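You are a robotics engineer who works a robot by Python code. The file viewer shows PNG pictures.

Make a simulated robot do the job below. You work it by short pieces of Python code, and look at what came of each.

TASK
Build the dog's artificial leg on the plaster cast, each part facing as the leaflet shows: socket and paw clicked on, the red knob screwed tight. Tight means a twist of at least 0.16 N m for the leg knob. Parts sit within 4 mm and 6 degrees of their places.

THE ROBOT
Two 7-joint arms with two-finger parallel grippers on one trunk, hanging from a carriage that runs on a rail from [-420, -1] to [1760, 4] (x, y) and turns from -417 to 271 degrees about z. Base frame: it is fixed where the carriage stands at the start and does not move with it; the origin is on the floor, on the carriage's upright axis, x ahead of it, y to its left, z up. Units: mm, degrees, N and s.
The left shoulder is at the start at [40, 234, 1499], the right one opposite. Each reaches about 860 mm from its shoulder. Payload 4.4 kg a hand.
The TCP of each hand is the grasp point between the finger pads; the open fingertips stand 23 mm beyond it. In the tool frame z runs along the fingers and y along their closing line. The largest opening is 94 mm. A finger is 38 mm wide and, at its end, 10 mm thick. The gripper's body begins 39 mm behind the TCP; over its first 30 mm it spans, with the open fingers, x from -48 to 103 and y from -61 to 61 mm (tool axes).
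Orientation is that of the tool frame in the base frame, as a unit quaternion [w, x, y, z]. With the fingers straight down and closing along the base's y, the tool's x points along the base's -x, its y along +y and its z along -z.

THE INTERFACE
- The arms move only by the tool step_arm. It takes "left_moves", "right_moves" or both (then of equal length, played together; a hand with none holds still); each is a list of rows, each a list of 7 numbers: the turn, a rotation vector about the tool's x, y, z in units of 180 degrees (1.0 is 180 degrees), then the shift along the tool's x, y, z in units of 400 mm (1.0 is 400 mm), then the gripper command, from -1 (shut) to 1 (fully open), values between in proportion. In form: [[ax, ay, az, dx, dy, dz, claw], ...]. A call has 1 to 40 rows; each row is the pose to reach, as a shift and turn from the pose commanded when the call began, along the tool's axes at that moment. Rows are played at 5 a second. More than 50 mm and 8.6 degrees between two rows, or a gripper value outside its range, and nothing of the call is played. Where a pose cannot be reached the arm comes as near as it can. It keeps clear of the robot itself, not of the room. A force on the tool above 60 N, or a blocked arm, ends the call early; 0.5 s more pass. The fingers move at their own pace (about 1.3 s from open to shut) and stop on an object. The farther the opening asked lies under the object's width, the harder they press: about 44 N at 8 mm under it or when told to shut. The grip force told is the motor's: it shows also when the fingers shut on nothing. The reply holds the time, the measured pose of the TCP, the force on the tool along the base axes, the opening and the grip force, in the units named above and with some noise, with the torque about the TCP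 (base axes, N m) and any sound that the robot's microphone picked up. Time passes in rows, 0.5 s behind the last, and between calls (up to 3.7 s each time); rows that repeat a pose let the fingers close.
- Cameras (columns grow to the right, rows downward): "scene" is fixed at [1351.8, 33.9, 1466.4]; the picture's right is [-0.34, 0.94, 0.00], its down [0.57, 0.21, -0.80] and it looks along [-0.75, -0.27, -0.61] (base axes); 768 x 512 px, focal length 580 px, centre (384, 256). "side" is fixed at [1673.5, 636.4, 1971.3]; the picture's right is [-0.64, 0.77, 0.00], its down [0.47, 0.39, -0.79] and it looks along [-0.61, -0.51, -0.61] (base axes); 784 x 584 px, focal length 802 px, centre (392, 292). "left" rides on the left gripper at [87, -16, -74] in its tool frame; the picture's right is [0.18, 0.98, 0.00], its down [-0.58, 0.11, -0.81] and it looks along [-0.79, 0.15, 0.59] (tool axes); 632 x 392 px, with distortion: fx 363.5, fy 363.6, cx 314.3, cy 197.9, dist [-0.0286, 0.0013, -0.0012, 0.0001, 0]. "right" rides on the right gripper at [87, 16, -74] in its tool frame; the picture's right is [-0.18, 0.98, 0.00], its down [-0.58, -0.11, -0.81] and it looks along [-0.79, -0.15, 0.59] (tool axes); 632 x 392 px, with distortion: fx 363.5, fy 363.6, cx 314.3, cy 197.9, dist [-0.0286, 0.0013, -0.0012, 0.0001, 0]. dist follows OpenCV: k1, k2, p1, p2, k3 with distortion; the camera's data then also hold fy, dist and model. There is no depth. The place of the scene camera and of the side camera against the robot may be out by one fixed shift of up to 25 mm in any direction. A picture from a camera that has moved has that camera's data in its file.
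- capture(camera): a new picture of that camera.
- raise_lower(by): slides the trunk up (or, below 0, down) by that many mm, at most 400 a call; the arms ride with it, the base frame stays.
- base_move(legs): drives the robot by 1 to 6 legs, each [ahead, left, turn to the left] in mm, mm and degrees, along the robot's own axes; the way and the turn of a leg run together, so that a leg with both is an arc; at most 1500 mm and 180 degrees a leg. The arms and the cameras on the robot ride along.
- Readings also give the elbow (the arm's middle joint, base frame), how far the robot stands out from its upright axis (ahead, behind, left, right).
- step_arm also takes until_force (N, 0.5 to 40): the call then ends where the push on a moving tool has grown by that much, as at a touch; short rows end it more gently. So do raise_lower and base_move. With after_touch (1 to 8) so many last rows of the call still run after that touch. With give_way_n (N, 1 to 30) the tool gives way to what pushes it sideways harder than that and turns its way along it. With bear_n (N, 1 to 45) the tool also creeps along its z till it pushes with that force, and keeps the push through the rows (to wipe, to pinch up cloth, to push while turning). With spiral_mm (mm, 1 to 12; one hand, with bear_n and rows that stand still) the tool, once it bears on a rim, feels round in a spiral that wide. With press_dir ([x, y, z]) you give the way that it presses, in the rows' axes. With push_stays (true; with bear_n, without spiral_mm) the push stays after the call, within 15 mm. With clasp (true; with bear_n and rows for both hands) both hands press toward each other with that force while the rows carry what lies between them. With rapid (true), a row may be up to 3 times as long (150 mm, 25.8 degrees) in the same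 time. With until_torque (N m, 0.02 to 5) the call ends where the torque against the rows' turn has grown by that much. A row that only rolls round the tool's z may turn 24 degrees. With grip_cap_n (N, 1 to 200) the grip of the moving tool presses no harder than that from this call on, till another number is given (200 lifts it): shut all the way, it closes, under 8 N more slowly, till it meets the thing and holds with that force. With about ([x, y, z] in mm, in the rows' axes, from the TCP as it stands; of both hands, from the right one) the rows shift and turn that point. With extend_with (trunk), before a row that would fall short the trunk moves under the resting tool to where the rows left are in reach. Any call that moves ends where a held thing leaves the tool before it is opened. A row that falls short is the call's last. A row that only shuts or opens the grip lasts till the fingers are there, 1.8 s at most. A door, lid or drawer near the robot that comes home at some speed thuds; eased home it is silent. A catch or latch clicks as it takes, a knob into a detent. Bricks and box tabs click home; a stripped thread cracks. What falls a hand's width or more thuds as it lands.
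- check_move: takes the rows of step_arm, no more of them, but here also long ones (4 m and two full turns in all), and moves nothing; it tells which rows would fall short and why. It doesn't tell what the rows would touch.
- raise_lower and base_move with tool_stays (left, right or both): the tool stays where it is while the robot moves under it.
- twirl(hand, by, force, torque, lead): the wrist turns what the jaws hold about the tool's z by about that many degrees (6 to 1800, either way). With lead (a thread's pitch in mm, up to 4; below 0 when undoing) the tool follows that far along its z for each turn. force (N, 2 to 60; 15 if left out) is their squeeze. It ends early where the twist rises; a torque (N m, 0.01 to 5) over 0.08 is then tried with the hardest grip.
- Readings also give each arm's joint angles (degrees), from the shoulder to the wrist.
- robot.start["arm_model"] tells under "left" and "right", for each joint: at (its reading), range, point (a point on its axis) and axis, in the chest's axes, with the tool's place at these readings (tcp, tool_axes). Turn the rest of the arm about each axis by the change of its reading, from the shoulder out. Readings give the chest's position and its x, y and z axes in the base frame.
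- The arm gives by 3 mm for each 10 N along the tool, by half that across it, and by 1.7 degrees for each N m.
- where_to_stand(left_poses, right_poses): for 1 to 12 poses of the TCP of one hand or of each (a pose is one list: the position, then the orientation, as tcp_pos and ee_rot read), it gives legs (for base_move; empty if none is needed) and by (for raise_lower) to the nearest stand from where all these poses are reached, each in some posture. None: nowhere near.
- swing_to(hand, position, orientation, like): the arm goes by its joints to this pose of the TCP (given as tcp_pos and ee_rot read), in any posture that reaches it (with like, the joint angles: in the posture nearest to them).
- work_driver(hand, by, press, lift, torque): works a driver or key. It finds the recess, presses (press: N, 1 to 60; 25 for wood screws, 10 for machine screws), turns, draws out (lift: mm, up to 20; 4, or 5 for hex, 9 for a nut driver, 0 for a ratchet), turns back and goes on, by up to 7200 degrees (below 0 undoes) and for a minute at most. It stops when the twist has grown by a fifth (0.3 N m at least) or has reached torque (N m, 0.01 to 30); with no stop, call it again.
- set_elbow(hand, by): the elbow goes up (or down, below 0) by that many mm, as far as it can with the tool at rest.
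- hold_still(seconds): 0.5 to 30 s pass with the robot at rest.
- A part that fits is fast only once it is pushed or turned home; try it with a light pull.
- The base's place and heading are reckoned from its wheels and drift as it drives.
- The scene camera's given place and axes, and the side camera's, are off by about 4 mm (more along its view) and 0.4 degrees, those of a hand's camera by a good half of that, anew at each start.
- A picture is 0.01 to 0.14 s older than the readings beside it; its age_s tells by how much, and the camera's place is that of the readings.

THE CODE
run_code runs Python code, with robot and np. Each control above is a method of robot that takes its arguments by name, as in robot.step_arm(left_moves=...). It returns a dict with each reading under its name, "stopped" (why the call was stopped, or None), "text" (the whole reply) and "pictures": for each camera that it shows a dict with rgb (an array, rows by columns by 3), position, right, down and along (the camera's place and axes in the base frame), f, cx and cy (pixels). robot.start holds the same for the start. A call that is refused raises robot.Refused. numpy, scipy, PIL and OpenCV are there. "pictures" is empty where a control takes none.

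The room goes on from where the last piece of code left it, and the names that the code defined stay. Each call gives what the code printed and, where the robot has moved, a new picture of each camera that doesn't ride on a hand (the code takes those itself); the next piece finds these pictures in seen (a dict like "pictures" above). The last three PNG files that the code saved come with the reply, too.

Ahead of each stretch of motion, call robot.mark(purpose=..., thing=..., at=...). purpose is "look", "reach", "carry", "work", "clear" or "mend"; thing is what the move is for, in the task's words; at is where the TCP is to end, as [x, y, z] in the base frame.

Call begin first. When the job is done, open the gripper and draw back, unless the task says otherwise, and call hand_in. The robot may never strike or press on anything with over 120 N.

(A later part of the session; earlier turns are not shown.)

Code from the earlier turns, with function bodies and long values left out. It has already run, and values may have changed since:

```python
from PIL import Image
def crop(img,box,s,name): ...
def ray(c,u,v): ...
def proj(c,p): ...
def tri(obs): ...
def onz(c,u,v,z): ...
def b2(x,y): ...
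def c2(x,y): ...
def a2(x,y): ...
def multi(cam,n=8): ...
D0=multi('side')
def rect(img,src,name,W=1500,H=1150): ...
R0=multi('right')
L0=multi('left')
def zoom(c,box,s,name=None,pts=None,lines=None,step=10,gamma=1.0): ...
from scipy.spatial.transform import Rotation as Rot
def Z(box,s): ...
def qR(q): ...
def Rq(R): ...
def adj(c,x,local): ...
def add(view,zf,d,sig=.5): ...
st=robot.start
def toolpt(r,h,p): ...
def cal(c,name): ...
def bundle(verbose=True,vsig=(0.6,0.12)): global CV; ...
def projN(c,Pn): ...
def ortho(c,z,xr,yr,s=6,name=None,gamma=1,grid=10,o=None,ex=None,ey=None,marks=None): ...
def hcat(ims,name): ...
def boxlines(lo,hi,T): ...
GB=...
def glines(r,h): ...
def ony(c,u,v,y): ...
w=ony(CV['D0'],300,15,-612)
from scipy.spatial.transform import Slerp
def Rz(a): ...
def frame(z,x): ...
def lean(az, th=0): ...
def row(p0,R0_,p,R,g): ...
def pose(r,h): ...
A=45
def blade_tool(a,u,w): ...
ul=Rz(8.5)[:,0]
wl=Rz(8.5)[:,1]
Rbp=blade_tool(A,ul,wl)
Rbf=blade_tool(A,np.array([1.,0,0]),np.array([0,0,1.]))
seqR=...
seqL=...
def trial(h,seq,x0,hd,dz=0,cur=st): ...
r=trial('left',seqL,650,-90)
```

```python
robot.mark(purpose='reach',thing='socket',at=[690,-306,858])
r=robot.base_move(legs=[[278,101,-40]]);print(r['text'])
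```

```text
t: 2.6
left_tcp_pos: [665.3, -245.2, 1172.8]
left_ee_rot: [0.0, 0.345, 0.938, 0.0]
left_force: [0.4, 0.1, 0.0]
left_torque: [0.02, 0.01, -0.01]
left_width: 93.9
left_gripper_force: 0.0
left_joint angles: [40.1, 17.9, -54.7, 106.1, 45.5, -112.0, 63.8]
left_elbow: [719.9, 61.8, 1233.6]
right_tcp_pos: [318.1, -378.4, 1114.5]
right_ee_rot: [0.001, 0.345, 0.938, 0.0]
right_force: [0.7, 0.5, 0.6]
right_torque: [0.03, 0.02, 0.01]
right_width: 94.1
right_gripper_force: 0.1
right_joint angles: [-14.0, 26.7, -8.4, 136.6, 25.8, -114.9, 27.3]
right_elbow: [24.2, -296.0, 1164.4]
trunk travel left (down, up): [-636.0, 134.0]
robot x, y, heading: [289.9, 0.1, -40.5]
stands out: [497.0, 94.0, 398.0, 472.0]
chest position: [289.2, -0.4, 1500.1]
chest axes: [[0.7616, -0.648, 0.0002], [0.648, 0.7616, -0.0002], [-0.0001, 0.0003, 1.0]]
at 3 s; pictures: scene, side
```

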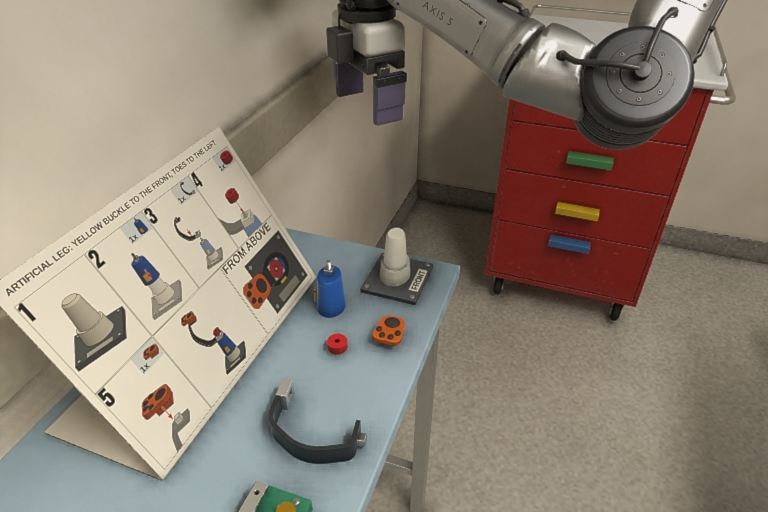

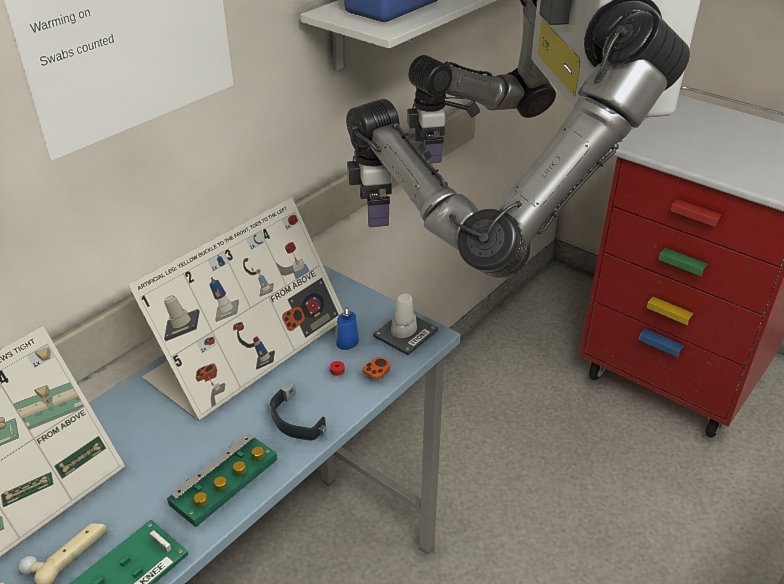

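```python
L1=multi('left',4);R1=multi('right',4)
r=robot.base_move(legs=[[155.5,337.3,-49.5]]);print(r['text'])
L2=multi('left',4);R2=multi('right',4)
Image.fromarray(np.vstack([np.hstack([L1['rgb'],R1['rgb']]),np.hstack([L2['rgb'],R2['rgb']])])).save('a.png')
```

```text
t: 5.5
left_tcp_pos: [701.0, -444.5, 1171.6]
left_ee_rot: [-0.001, 0.709, 0.705, 0.0]
left_force: [0.1, -0.1, -0.2]
left_torque: [-0.01, 0.0, 0.03]
left_width: 93.9
left_gripper_force: 0.1
left_joint angles: [40.1, 17.9, -54.7, 106.1, 45.5, -112.0, 63.8]
left_elbow: [972.0, -290.0, 1230.8]
right_tcp_pos: [377.0, -264.4, 1113.9]
right_ee_rot: [0.0, 0.709, 0.705, 0.001]
right_force: [-0.4, 0.7, -0.7]
right_torque: [0.01, 0.03, -0.03]
right_width: 94.1
right_gripper_force: 0.1
right_joint angles: [-14.0, 26.7, -8.4, 136.6, 25.8, -114.9, 27.3]
right_elbow: [251.0, 15.4, 1164.5]
trunk travel left (down, up): [-636.0, 134.0]
robot x, y, heading: [648.7, -1.3, -90.2]
stands out: [497.0, 94.0, 399.0, 471.0]
chest position: [646.8, -0.8, 1499.2]
chest axes: [[-0.0061, -1.0, 0.0002], [1.0, -0.0061, 0.0001], [-0.0001, 0.0002, 1.0]]
at 5 s; pictures: scene, side, a.png
```

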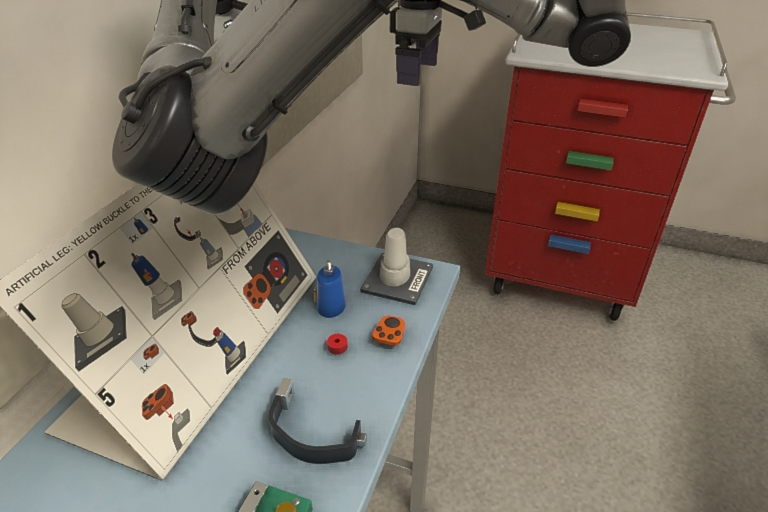

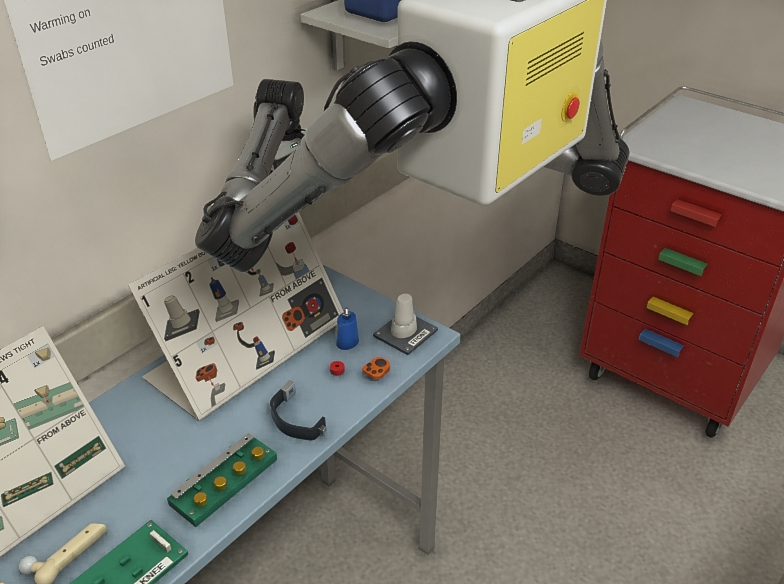

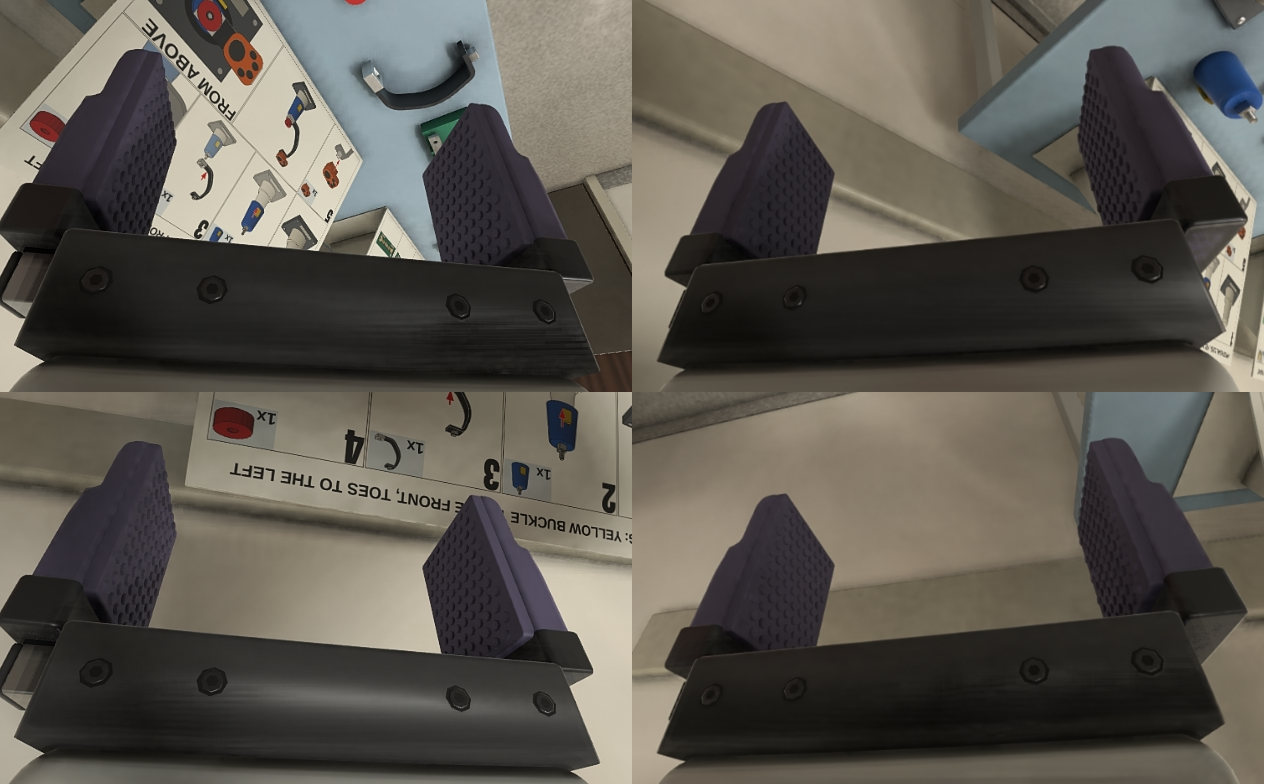

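```python
from scipy.interpolate import CubicSpline, PchipInterpolator
AM=robot.start['arm_model']; LAST=r
def fk(h,q,rd=None):
    rd=rd or LAST; m=AM[h];R=np.eye(3);t=np.zeros(3);pts=[];ax=[]
    for i in range(7):
        a=np.array(m['axis'][i]);a=a/np.linalg.norm(a);p=np.array(m['point'][i])
        pts.append(R@p+t);ax.append(R@a)
        Ri=Rot.from_rotvec(a*np.radians(q[i]-m['at'][i])).as_matrix()
        t=t+R@(p-Ri@p);R=R@Ri
    C=np.array(rd['chest axes']).T;c=np.array(rd['chest position'])
    return c+C@(R@np.array(m['tcp'])+t),C@R@np.array(m['tool_axes']).T,[c+C@p for p in pts],[C@a for a in ax]
def ik(h,q,p,R,it=30):
    q=np.array(q,float);rg=np.array(AM[h]['range']);mid=rg.mean(1);hw=(rg[:,1]-rg[:,0])/2
    for k in range(it):
        p1,R1_,pts,ax=fk(h,q)
        e=np.r_[(p-p1)/200,Rot.from_matrix(R@R1_.T).as_rotvec()]
        J=np.array([np.r_[np.cross(a,p1-o)/200,a] for a,o in zip(ax,pts)]).T
        Jp=J.T@np.linalg.inv(J@J.T+1e-4*np.eye(6))
        g=-((q-mid)/hw)**7*0.03
        q+=np.degrees(Jp@e+(np.eye(7)-Jp@J)@g*(k<it-4))
    return q
def path(p0,R0_,g0,wps,n=None,v=42,w=7.5,ease=True):
    # wps: list of (pos,R,grip); a smooth path through them, returned as poses per row
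    Ps=[np.array(p0,float)]+[np.array(a[0],float) for a in wps];Rs=[R0_]+[a[1] for a in wps];Gs=[g0]+[a[2] for a in wps]
    seg=[max(np.linalg.norm(Ps[i+1]-Ps[i])/v,np.degrees(Rot.from_matrix(Rs[i].T@Rs[i+1]).magnitude())/w,0.05) for i in range(len(wps))]
    s=np.r_[0,np.cumsum(seg)]
    cs=PchipInterpolator(s,np.array(Ps));sl=Slerp(s,Rot.from_matrix(np.array(Rs)))
    def mk(n):
        vel=np.ones(n)
        if ease and n>=4: vel[0]=vel[-1]=.4; vel[1]=vel[-2]=.8
        t=np.clip(np.cumsum(vel)/vel.sum()*s[-1],0,s[-1])
        return [(cs(x),sl(x).as_matrix(),float(np.interp(x,s,Gs))) for x in t]
    if n: return mk(n)
    n=max(1,int(np.ceil(s[-1]+(1.6 if ease and s[-1]>2.4 else 0))))
    while True:
        L=mk(n);A_=[(p0,R0_,0)]+L
        if all(np.linalg.norm(A_[i+1][0]-A_[i][0])<49 and np.degrees(Rot.from_matrix(A_[i][1].T@A_[i+1][1]).magnitude())<8.5 for i in range(n)): return L
        n+=1
GR={'left':1.,'right':1.}
def gw(mm): return mm/47.-1
def plan(left=None,right=None,n=None,base=None,**kw):
    W={h:w for h,w in(('left',left),('right',right)) if w}
    B={h:(base or {}).get(h) or pose(LAST,h) for h in W}
    n=n or max(len(path(*B[h],GR[h],w,**kw)) for h,w in W.items())
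    PP={h:path(*B[h],GR[h],w,n=n,**kw) for h,w in W.items()}
    return {h+'_moves':[row(*B[h],*x) for x in PP[h]] for h in W},PP
def brief(r,hs=('left','right')):
    print('t',r['t'],'stopped:',r['stopped'])
    for h in hs: print(h,r[h+'_tcp_pos'],'z',np.round(qR(r[h+'_ee_rot'])[:,2],3).tolist(),'x',np.round(qR(r[h+'_ee_rot'])[:,0],3).tolist(),'F',r[h+'_force'],'T',r[h+'_torque'],'w',r[h+'_width'],'g',r[h+'_gripper_force'],'q',r[h+'_joint angles'],'elb',r[h+'_elbow'])
    for l in r['text'].split('\n'):
        if not l.startswith(('t:','left_','right_','trunk travel','robot x','stands out','chest')) or 'mean' in l: print('  >',l)
def run(rows,**kw):
    global LAST
    r=robot.step_arm(**rows,**kw);LAST=r
    for k,v in rows.items(): GR[k[:-6]]=v[-1][6]
    brief(r,[k[:-6] for k in rows]);return r
def emu(h,seq,q=None):
    q=np.array(LAST[h+'_joint angles'] if q is None else q);p0,R0_=fk(h,q)[:2]
    for p,R in seq:
        for pp,RR,_ in path(p0,R0_,0,[(p,R,0)],ease=False): q=ik(h,q,pp,RR,10)
        p0,R0_=np.array(p,float),R;print(p,np.round(q),'elbow',np.round(fk(h,q)[2][3]))
    return q
print(fk('left',LAST['left_joint angles'])[0])
for via in (180,0):
    print('left via',via)
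    emu('left',[((830,-330,1080),lean(via,-20)),((950,-200,970),Rbp),((967,-218,830),Rbp),((967,-218,950),Rbp),((800,-240,1030),lean(270,0)),((673,-244,965),Rbf),((750,-250,1050),lean(270,0)),((714,-190,823),lean(via)),((636,-229,1040),lean(via))])
print('right')
emu('right',[((520,-280,1030),lean(150)),((690,-306,858),lean(188)),((640,-270,975),lean(94)),((588,-229,895),lean(0)),((777,-257,831),lean(100,35)),((530,-229,1000),lean(180,35)),((588,-229,955),lean(240,35)),((588,-229,955),lean(180,35)),((588,-229,955),lean(120,35))])
```

```text
[ 701.1 -446.8 1172.1]
left via 180
(830, -330, 1080) [  4.  40. -34. 123.  49. -85. 137.] elbow [1108.  -92. 1204.]
(950, -200, 970) [-44. -11.  18. 117.  24. -30. 153.] elbow [ 817.  191. 1212.]
(967, -218, 830) [-31.  -1.  13.  84.  39. -10. 143.] elbow [ 879.  127. 1164.]
(967, -218, 950) [-38. -13.  24. 112.  31. -32. 143.] elbow [ 807.  161. 1192.]
(800, -240, 1030) [-26. -26.   2. 126. -23. -97. 163.] elbow [ 716.   76. 1183.]
(673, -244, 965) [  -4.  -33.    7.   83.  -34. -121.  178.] elbow [ 680.  -48. 1182.]
(750, -250, 1050) [ -25.  -26.   -8.  126.  -27. -100.  172.] elbow [ 716.   74. 1182.]
(714, -190, 823) [-19.   1. -29.  85.  -9. -68. 122.] elbow [ 871.   54. 1136.]
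(636, -229, 1040) [ -18.   -9.  -37.  116.  -18. -106.  120.] elbow [ 803.   46. 1142.]
left via 0
(830, -330, 1080) [  56.   38. -100.  120.   50.  -98.   -1.] elbow [1088. -299. 1319.]
(950, -200, 970) [  42.   51. -137.  117.  -33.  -86.  -43.] elbow [1157. -196. 1296.]
(967, -218, 830) [  28.   41. -125.   84.  -36.  -69.  -33.] elbow [1106. -166. 1225.]
(967, -218, 950) [  32.   56. -122.  112.  -36.  -76.  -48.] elbow [1176. -154. 1296.]
(800, -240, 1030) [  48.   42. -108.  126.   36.  -76.  -83.] elbow [1110. -259. 1295.]
(673, -244, 965) [  44.   16. -100.   83.   90.  -80. -113.] elbow [ 956. -292. 1229.]
(750, -250, 1050) [  51.   34. -108.  126.   40.  -81.  -79.] elbow [1065. -293. 1288.]
(714, -190, 823) [ 13.  22. -86.  85.  16. -65. -11.] elbow [ 989. -127. 1150.]
(636, -229, 1040) [  23.   17.  -80.  116.   26. -102.   -4.] elbow [ 959. -192. 1163.]
right
(520, -280, 1030) [   6.   29.  -51.  120.   23. -100.   -3.] elbow [ 252.  -95. 1164.]
(690, -306, 858) [ 19.   3. -73.  68.  20. -72. -33.] elbow [ 421. -170. 1147.]
(640, -270, 975) [ -2.   5. -47. 103.   2. -98.  43.] elbow [ 403.  -45. 1124.]
(588, -229, 895) [-21.  -8. -21.  97. -15. -80. 110.] elbow [ 475.   65. 1144.]
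(777, -257, 831) [  3.  -9. -70.  54. -40. -52.  81.] elbow [ 499.  -69. 1135.]
(530, -229, 1000) [  43.   48. -109.  119.   30.  -30.    1.] elbow [ 152. -215. 1292.]
(588, -229, 955) [  65.   17. -137.   98.   98.  -29.  -83.] elbow [ 323. -361. 1326.]
(588, -229, 955) [  33.   38. -100.  109.   31.  -34.   -4.] elbow [ 203. -202. 1232.]
(588, -229, 955) [ -6.  30. -64. 112. -17. -56.  45.] elbow [ 252.  -16. 1160.]
at 5 s; pictures: none, as the robot has not moved
```

```python
robot.mark(purpose='reach',thing='socket',at=[690,-306,858])
rows,PP=plan(left=[((830,-330,1090),lean(0,-15),gw(60))],right=[((520,-275,1030),lean(155),gw(80))])
print(len(rows['left_moves']),robot.check_move(**rows)['text'])
r=run(rows)
L3=multi('left',6);R3=multi('right',6)
Image.fromarray(np.vstack([L3['rgb'],R3['rgb']])).resize((1264,1568),Image.BICUBIC).save('a.png')
```

```text
14 every row is in reach
t 9.2 stopped: None
left [830.9, -329.2, 1089.6] z [0.262, 0.0, -0.965] x [0.965, 0.0, 0.262] F [-1.0, -0.9, 0.1] T [0.01, 0.0, 0.04] w 59.9 g 0.1 q [51.4, 41.3, -93.1, 122.1, 48.5, -97.3, -5.1] elb [1098.9, -276.8, 1313.2]
right [518.9, -274.7, 1031.5] z [0.001, 0.004, -1.0] x [-0.907, 0.422, 0.001] F [0.5, 0.4, 0.1] T [-0.03, 0.0, 0.02] w 79.7 g 0.0 q [7.7, 30.5, -53.7, 120.6, 24.5, -98.8, -5.5] elb [245.3, -101.6, 1172.1]
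  > left joints allow a turn about the tool's z of: [190.0, -200.0]
  > right joints allow a turn about the tool's z of: [160.0, -230.0]
at 9 s; pictures: scene, side, a.png
```

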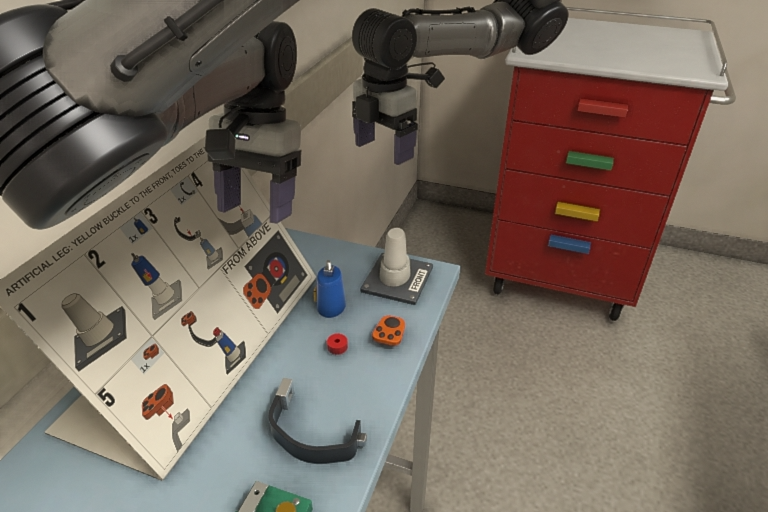

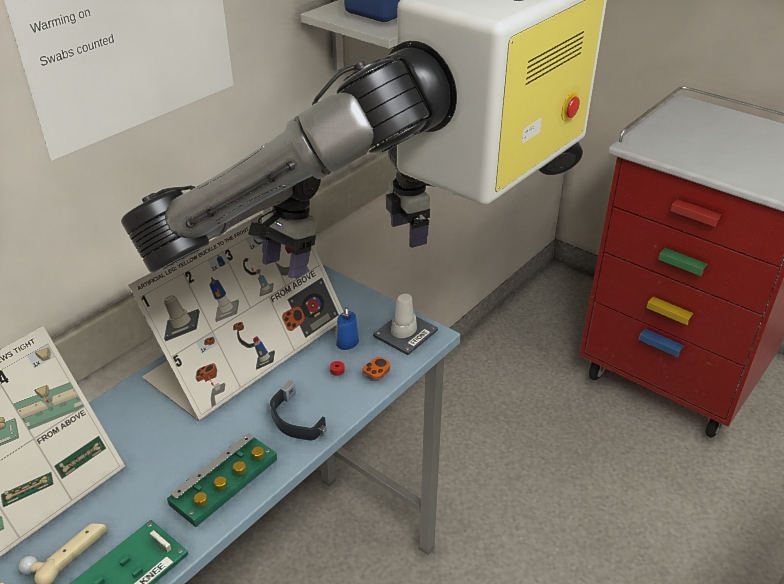

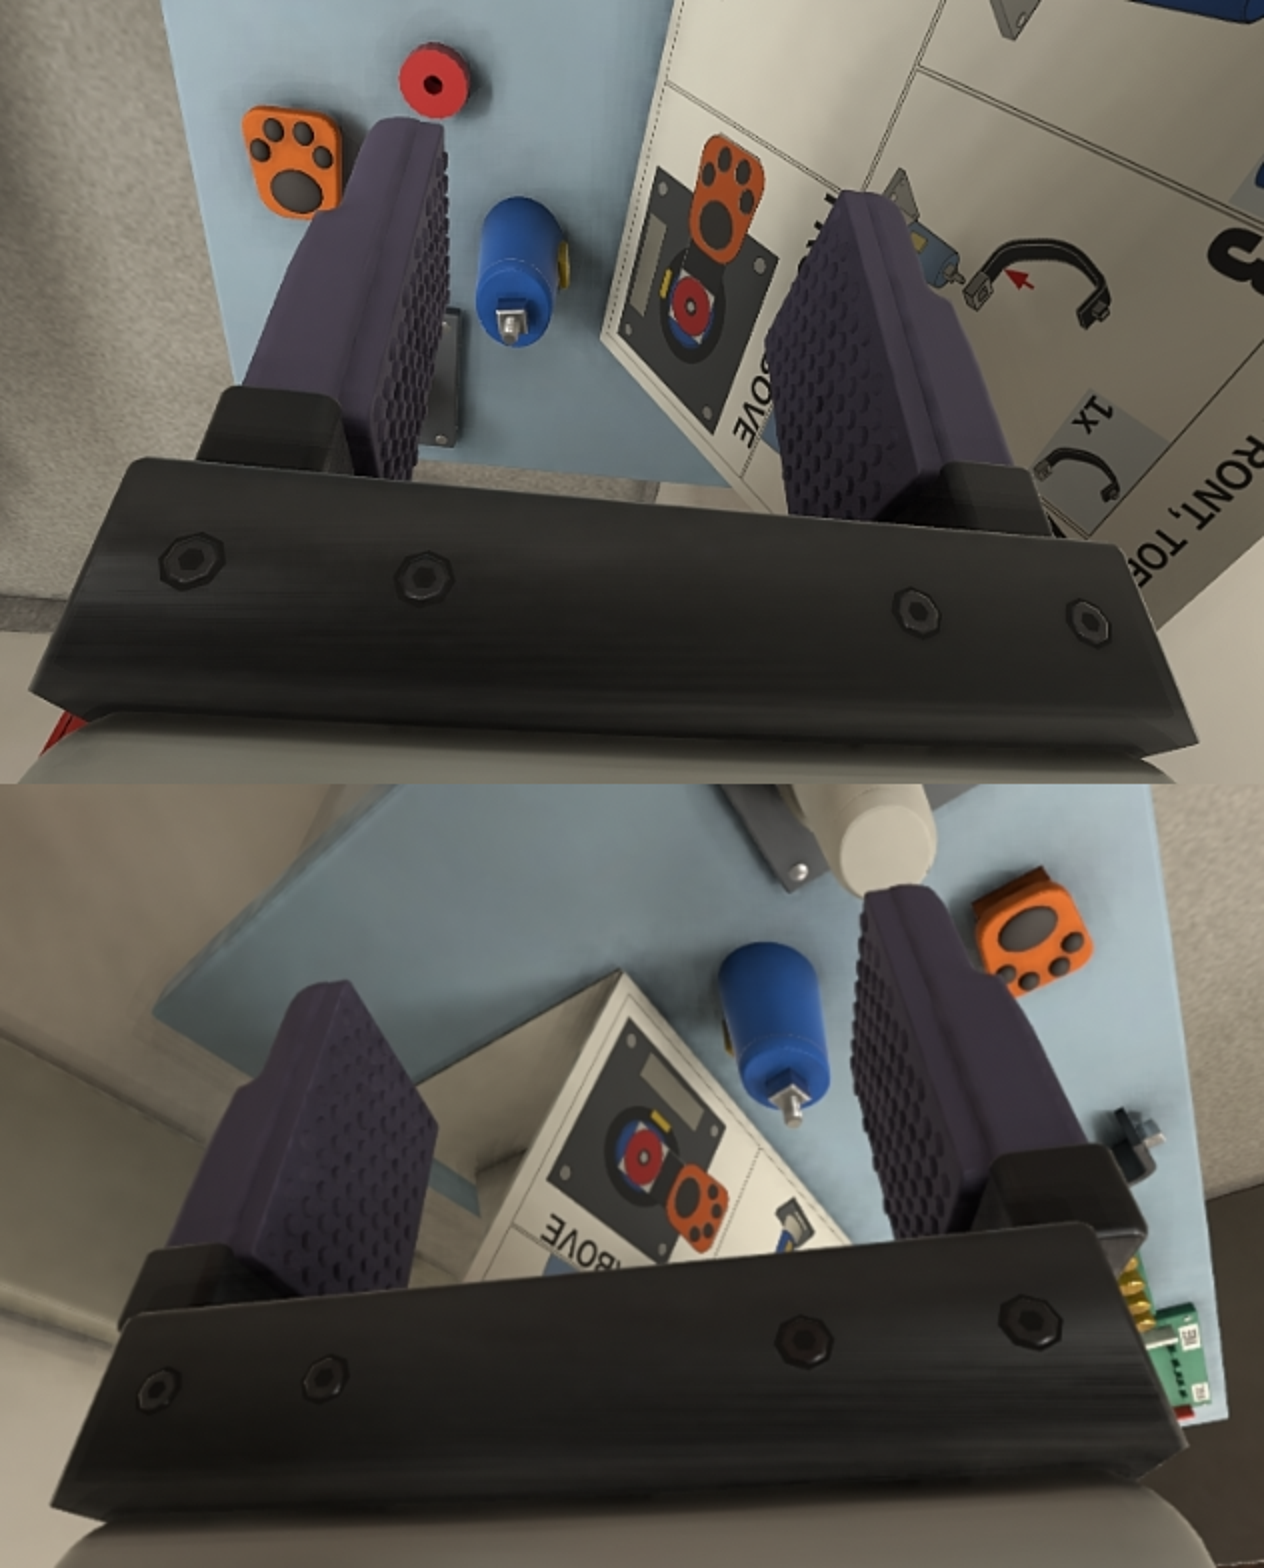

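```python
robot.mark(purpose='reach',thing='socket',at=[690,-306,858])
rows,PP=plan(left=[((950,-205,975),Rbp,gw(36))],right=[((640,-298,975),lean(180),gw(66)),((688,-306,935),lean(187),gw(62))])
print(len(rows['left_moves']),robot.check_move(**rows)['text'])
r=run(rows)
L4=multi('left',6);R4=multi('right',6)
Image.fromarray(np.vstack([L4['rgb'],R4['rgb']])).resize((1264,1568),Image.BICUBIC).save('a.png')
```

```text
14 every row is in reach
t 12.6 stopped: None
left [950.5, -206.1, 974.0] z [0.102, -0.699, -0.708] x [0.109, -0.7, 0.706] F [-0.3, 0.0, -0.3] T [0.01, 0.0, -0.02] w 40.2 g 0.1 q [33.6, 56.3, -123.3, 117.9, -35.5, -80.3, -50.0] elb [1174.7, -156.3, 1297.2]
right [687.3, -309.8, 934.0] z [-0.006, -0.004, -1.0] x [-0.993, -0.122, 0.006] F [-0.9, 0.2, -0.6] T [-0.01, -0.01, 0.01] w 62.1 g 0.0 q [20.1, 7.3, -71.1, 85.3, 21.0, -85.7, -29.2] elb [392.3, -178.7, 1150.6]
  > left joints allow a turn about the tool's z of: [130.0, -360.0]
  > right joints allow a turn about the tool's z of: [120.0, -190.0]
at 13 s; pictures: scene, side, a.png
```

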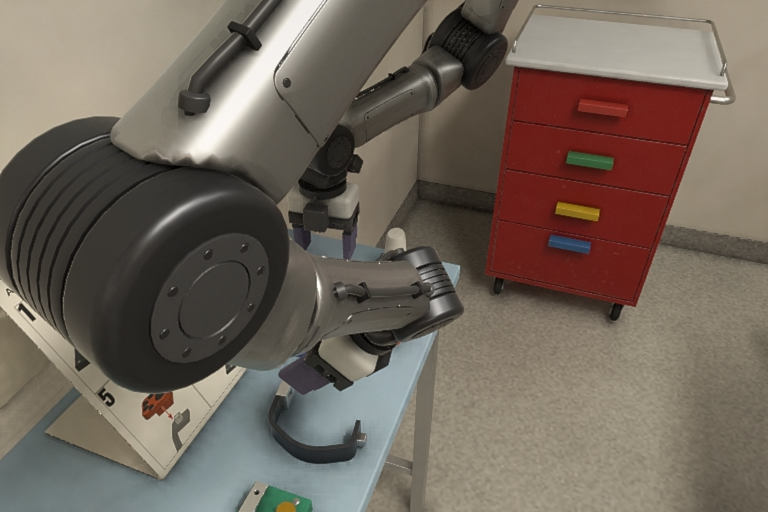

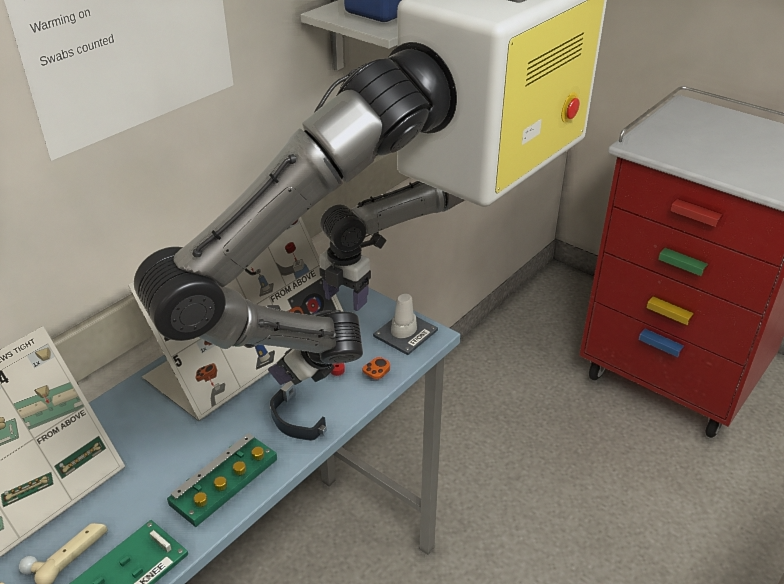

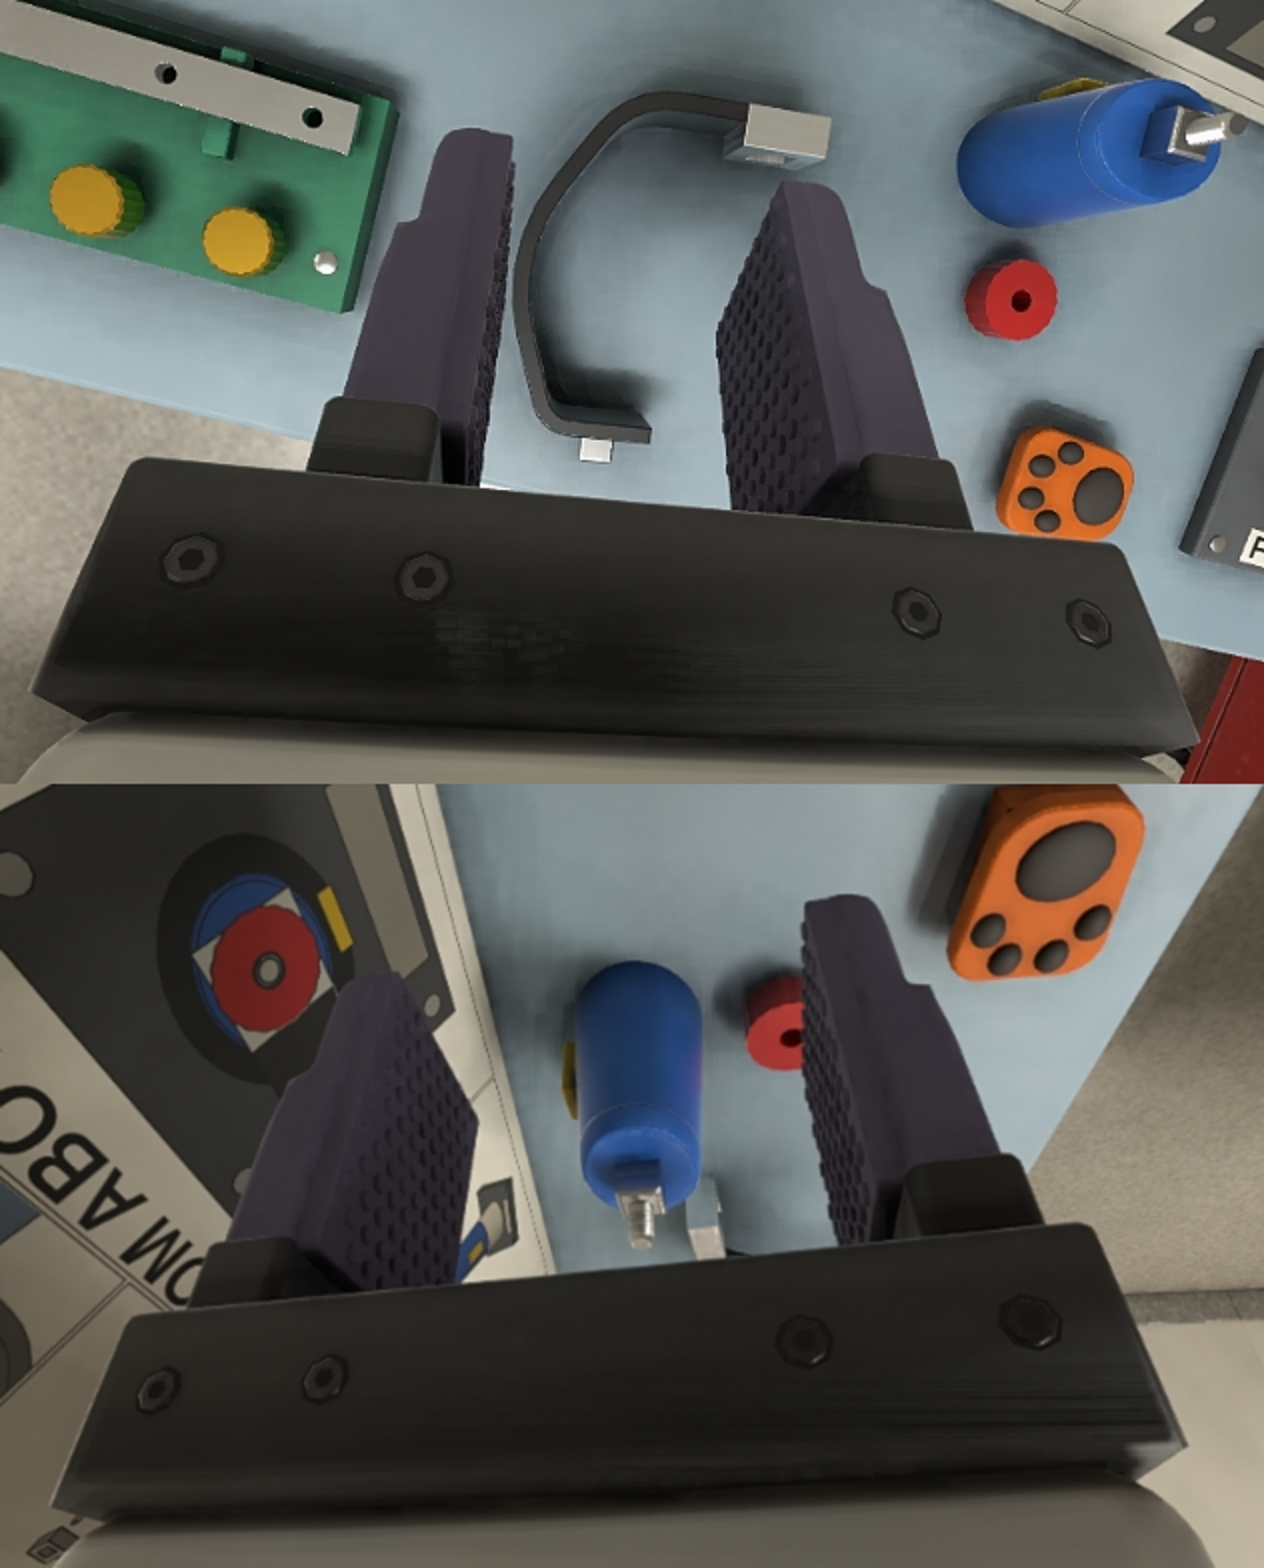

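```python
zoom(R4,(270,75,420,245),7,'a.png',gamma=.8);zoom(L4,(470,25,632,290),5,'b.png',gamma=.8);zoom(R3,(345,0,560,180),6,'c.png',gamma=.8)
```

```text
at 13 s; pictures: a.png, b.png, c.png
```

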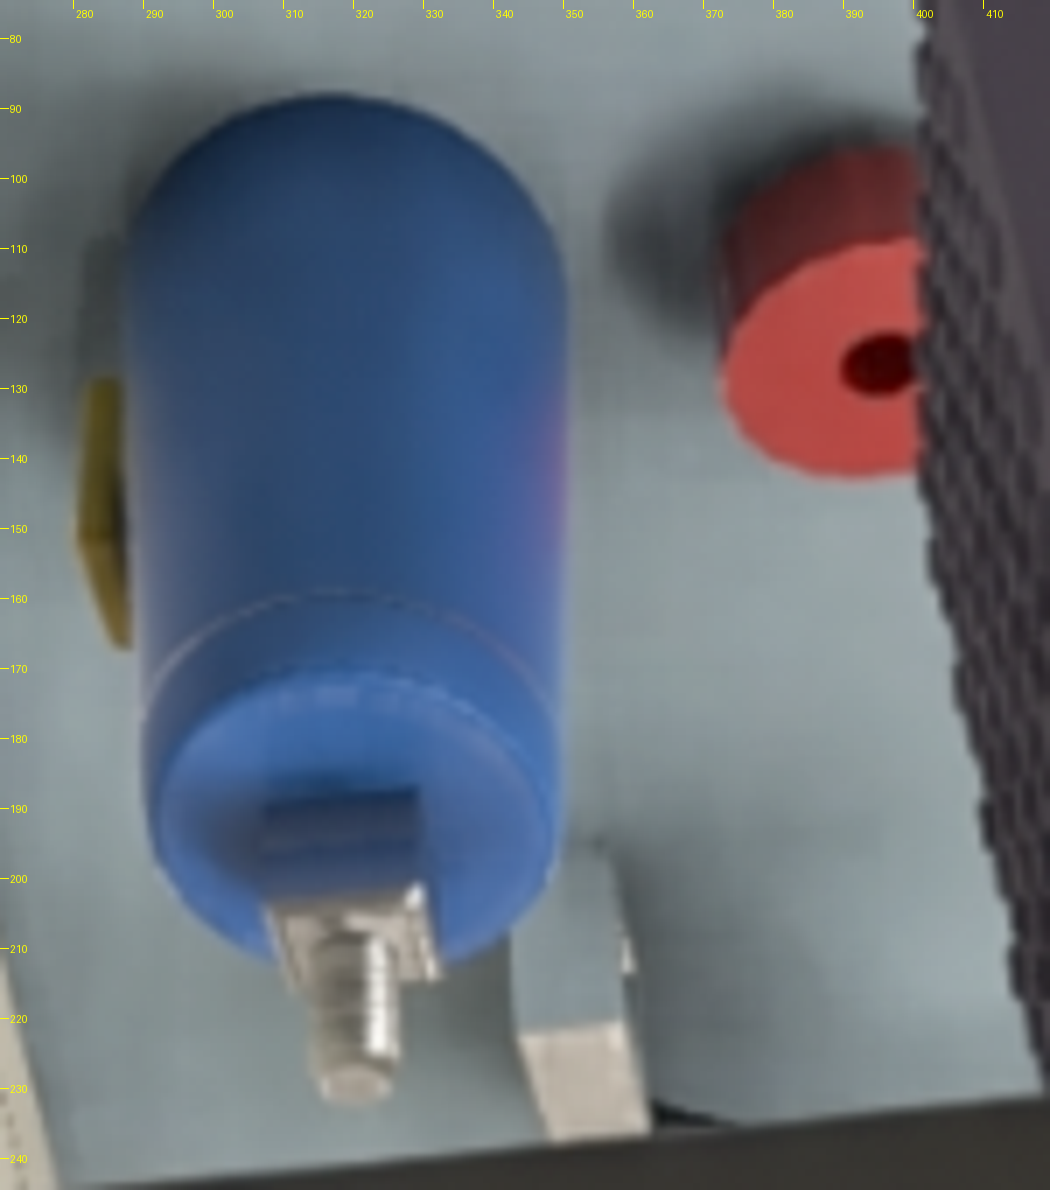

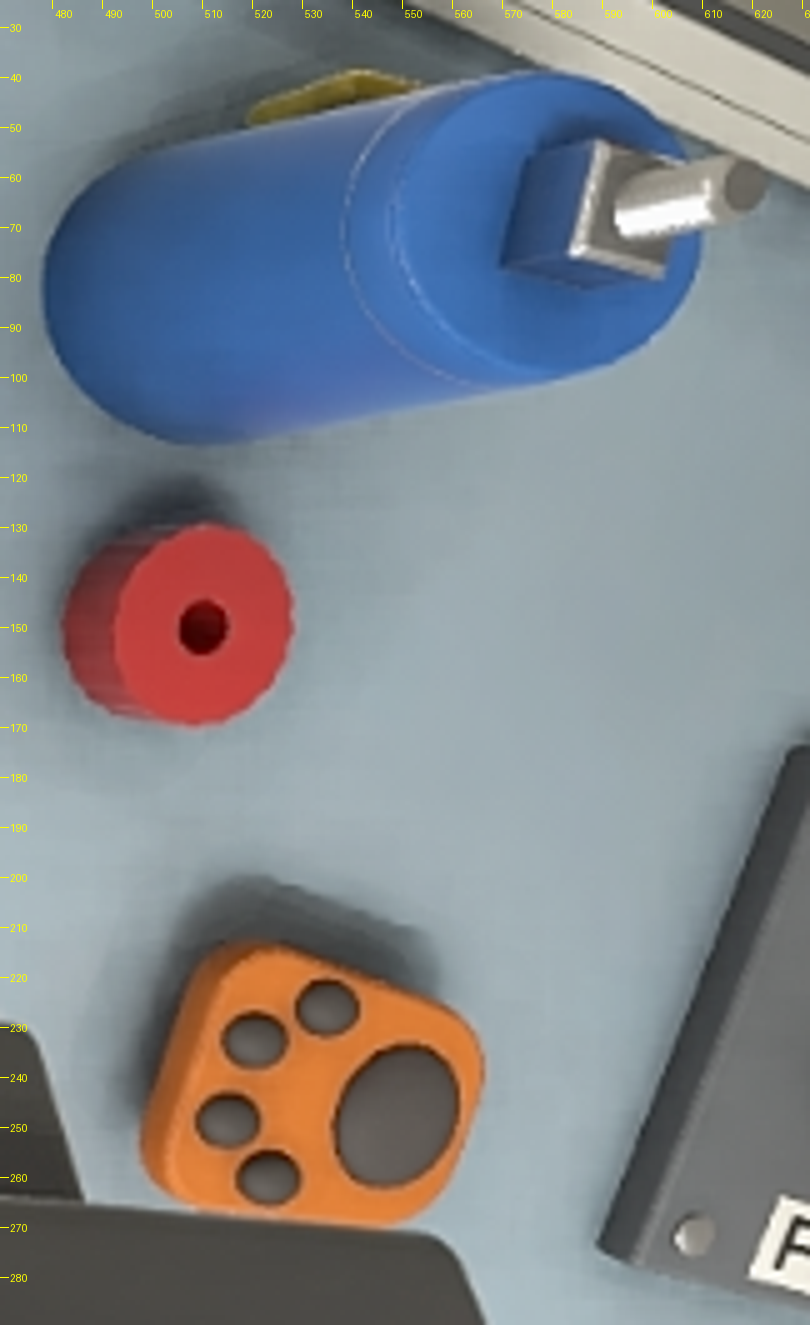

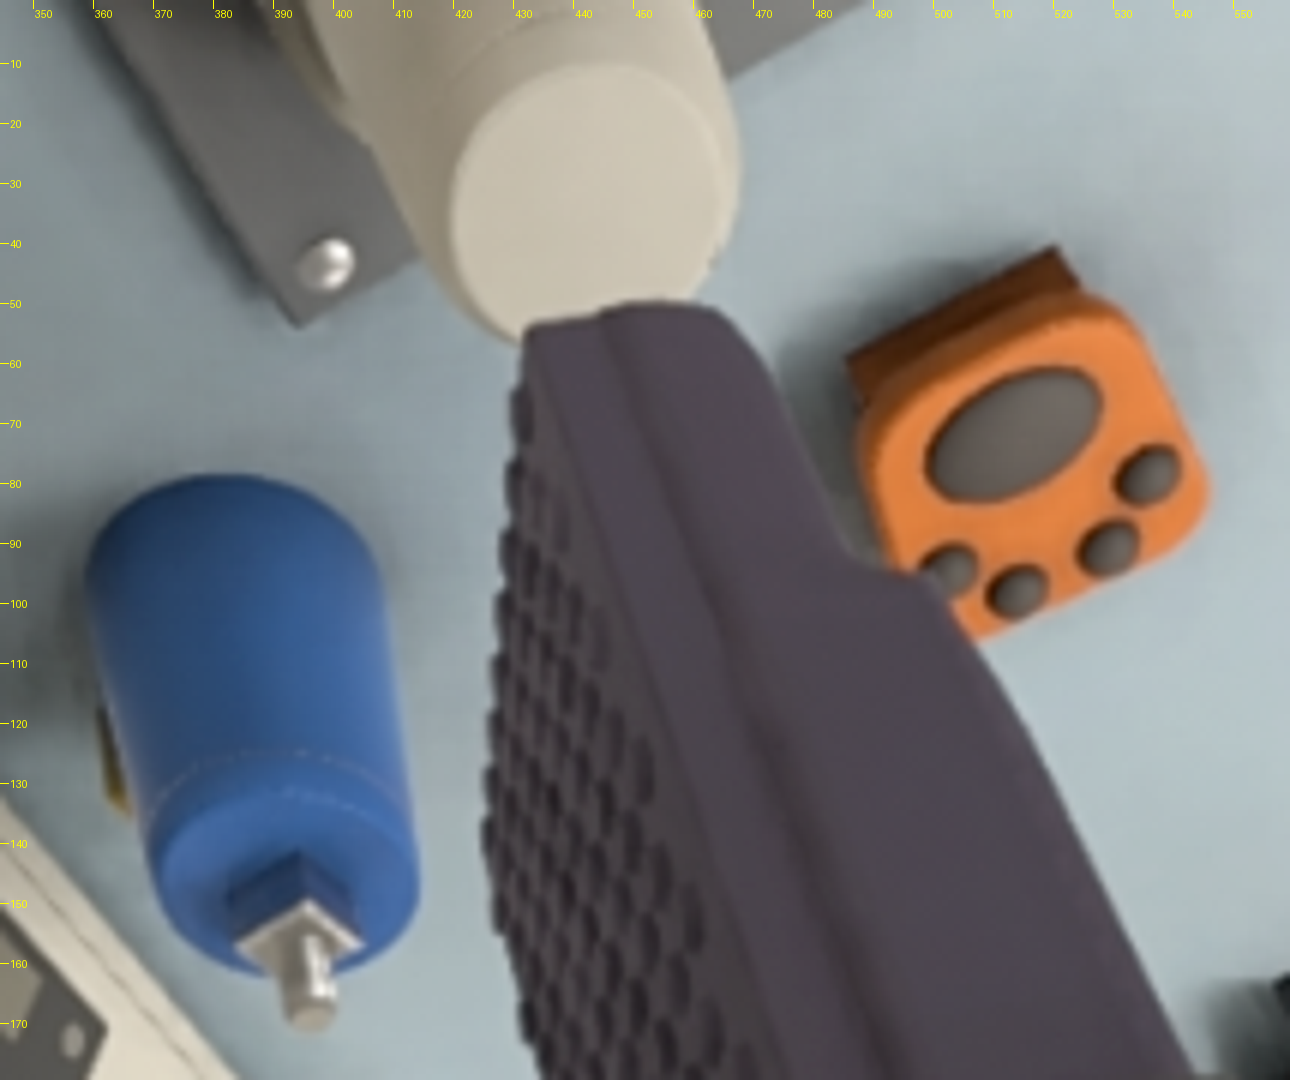

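```python
zoom(L3,(110,10,300,230),6,'a.png',gamma=.8);zoom(R4,(460,0,590,110),8,'b.png',gamma=.8);zoom(L4,(245,35,425,240),6,'c.png',gamma=.7)
```

```text
at 13 s; pictures: a.png, b.png, c.png
```

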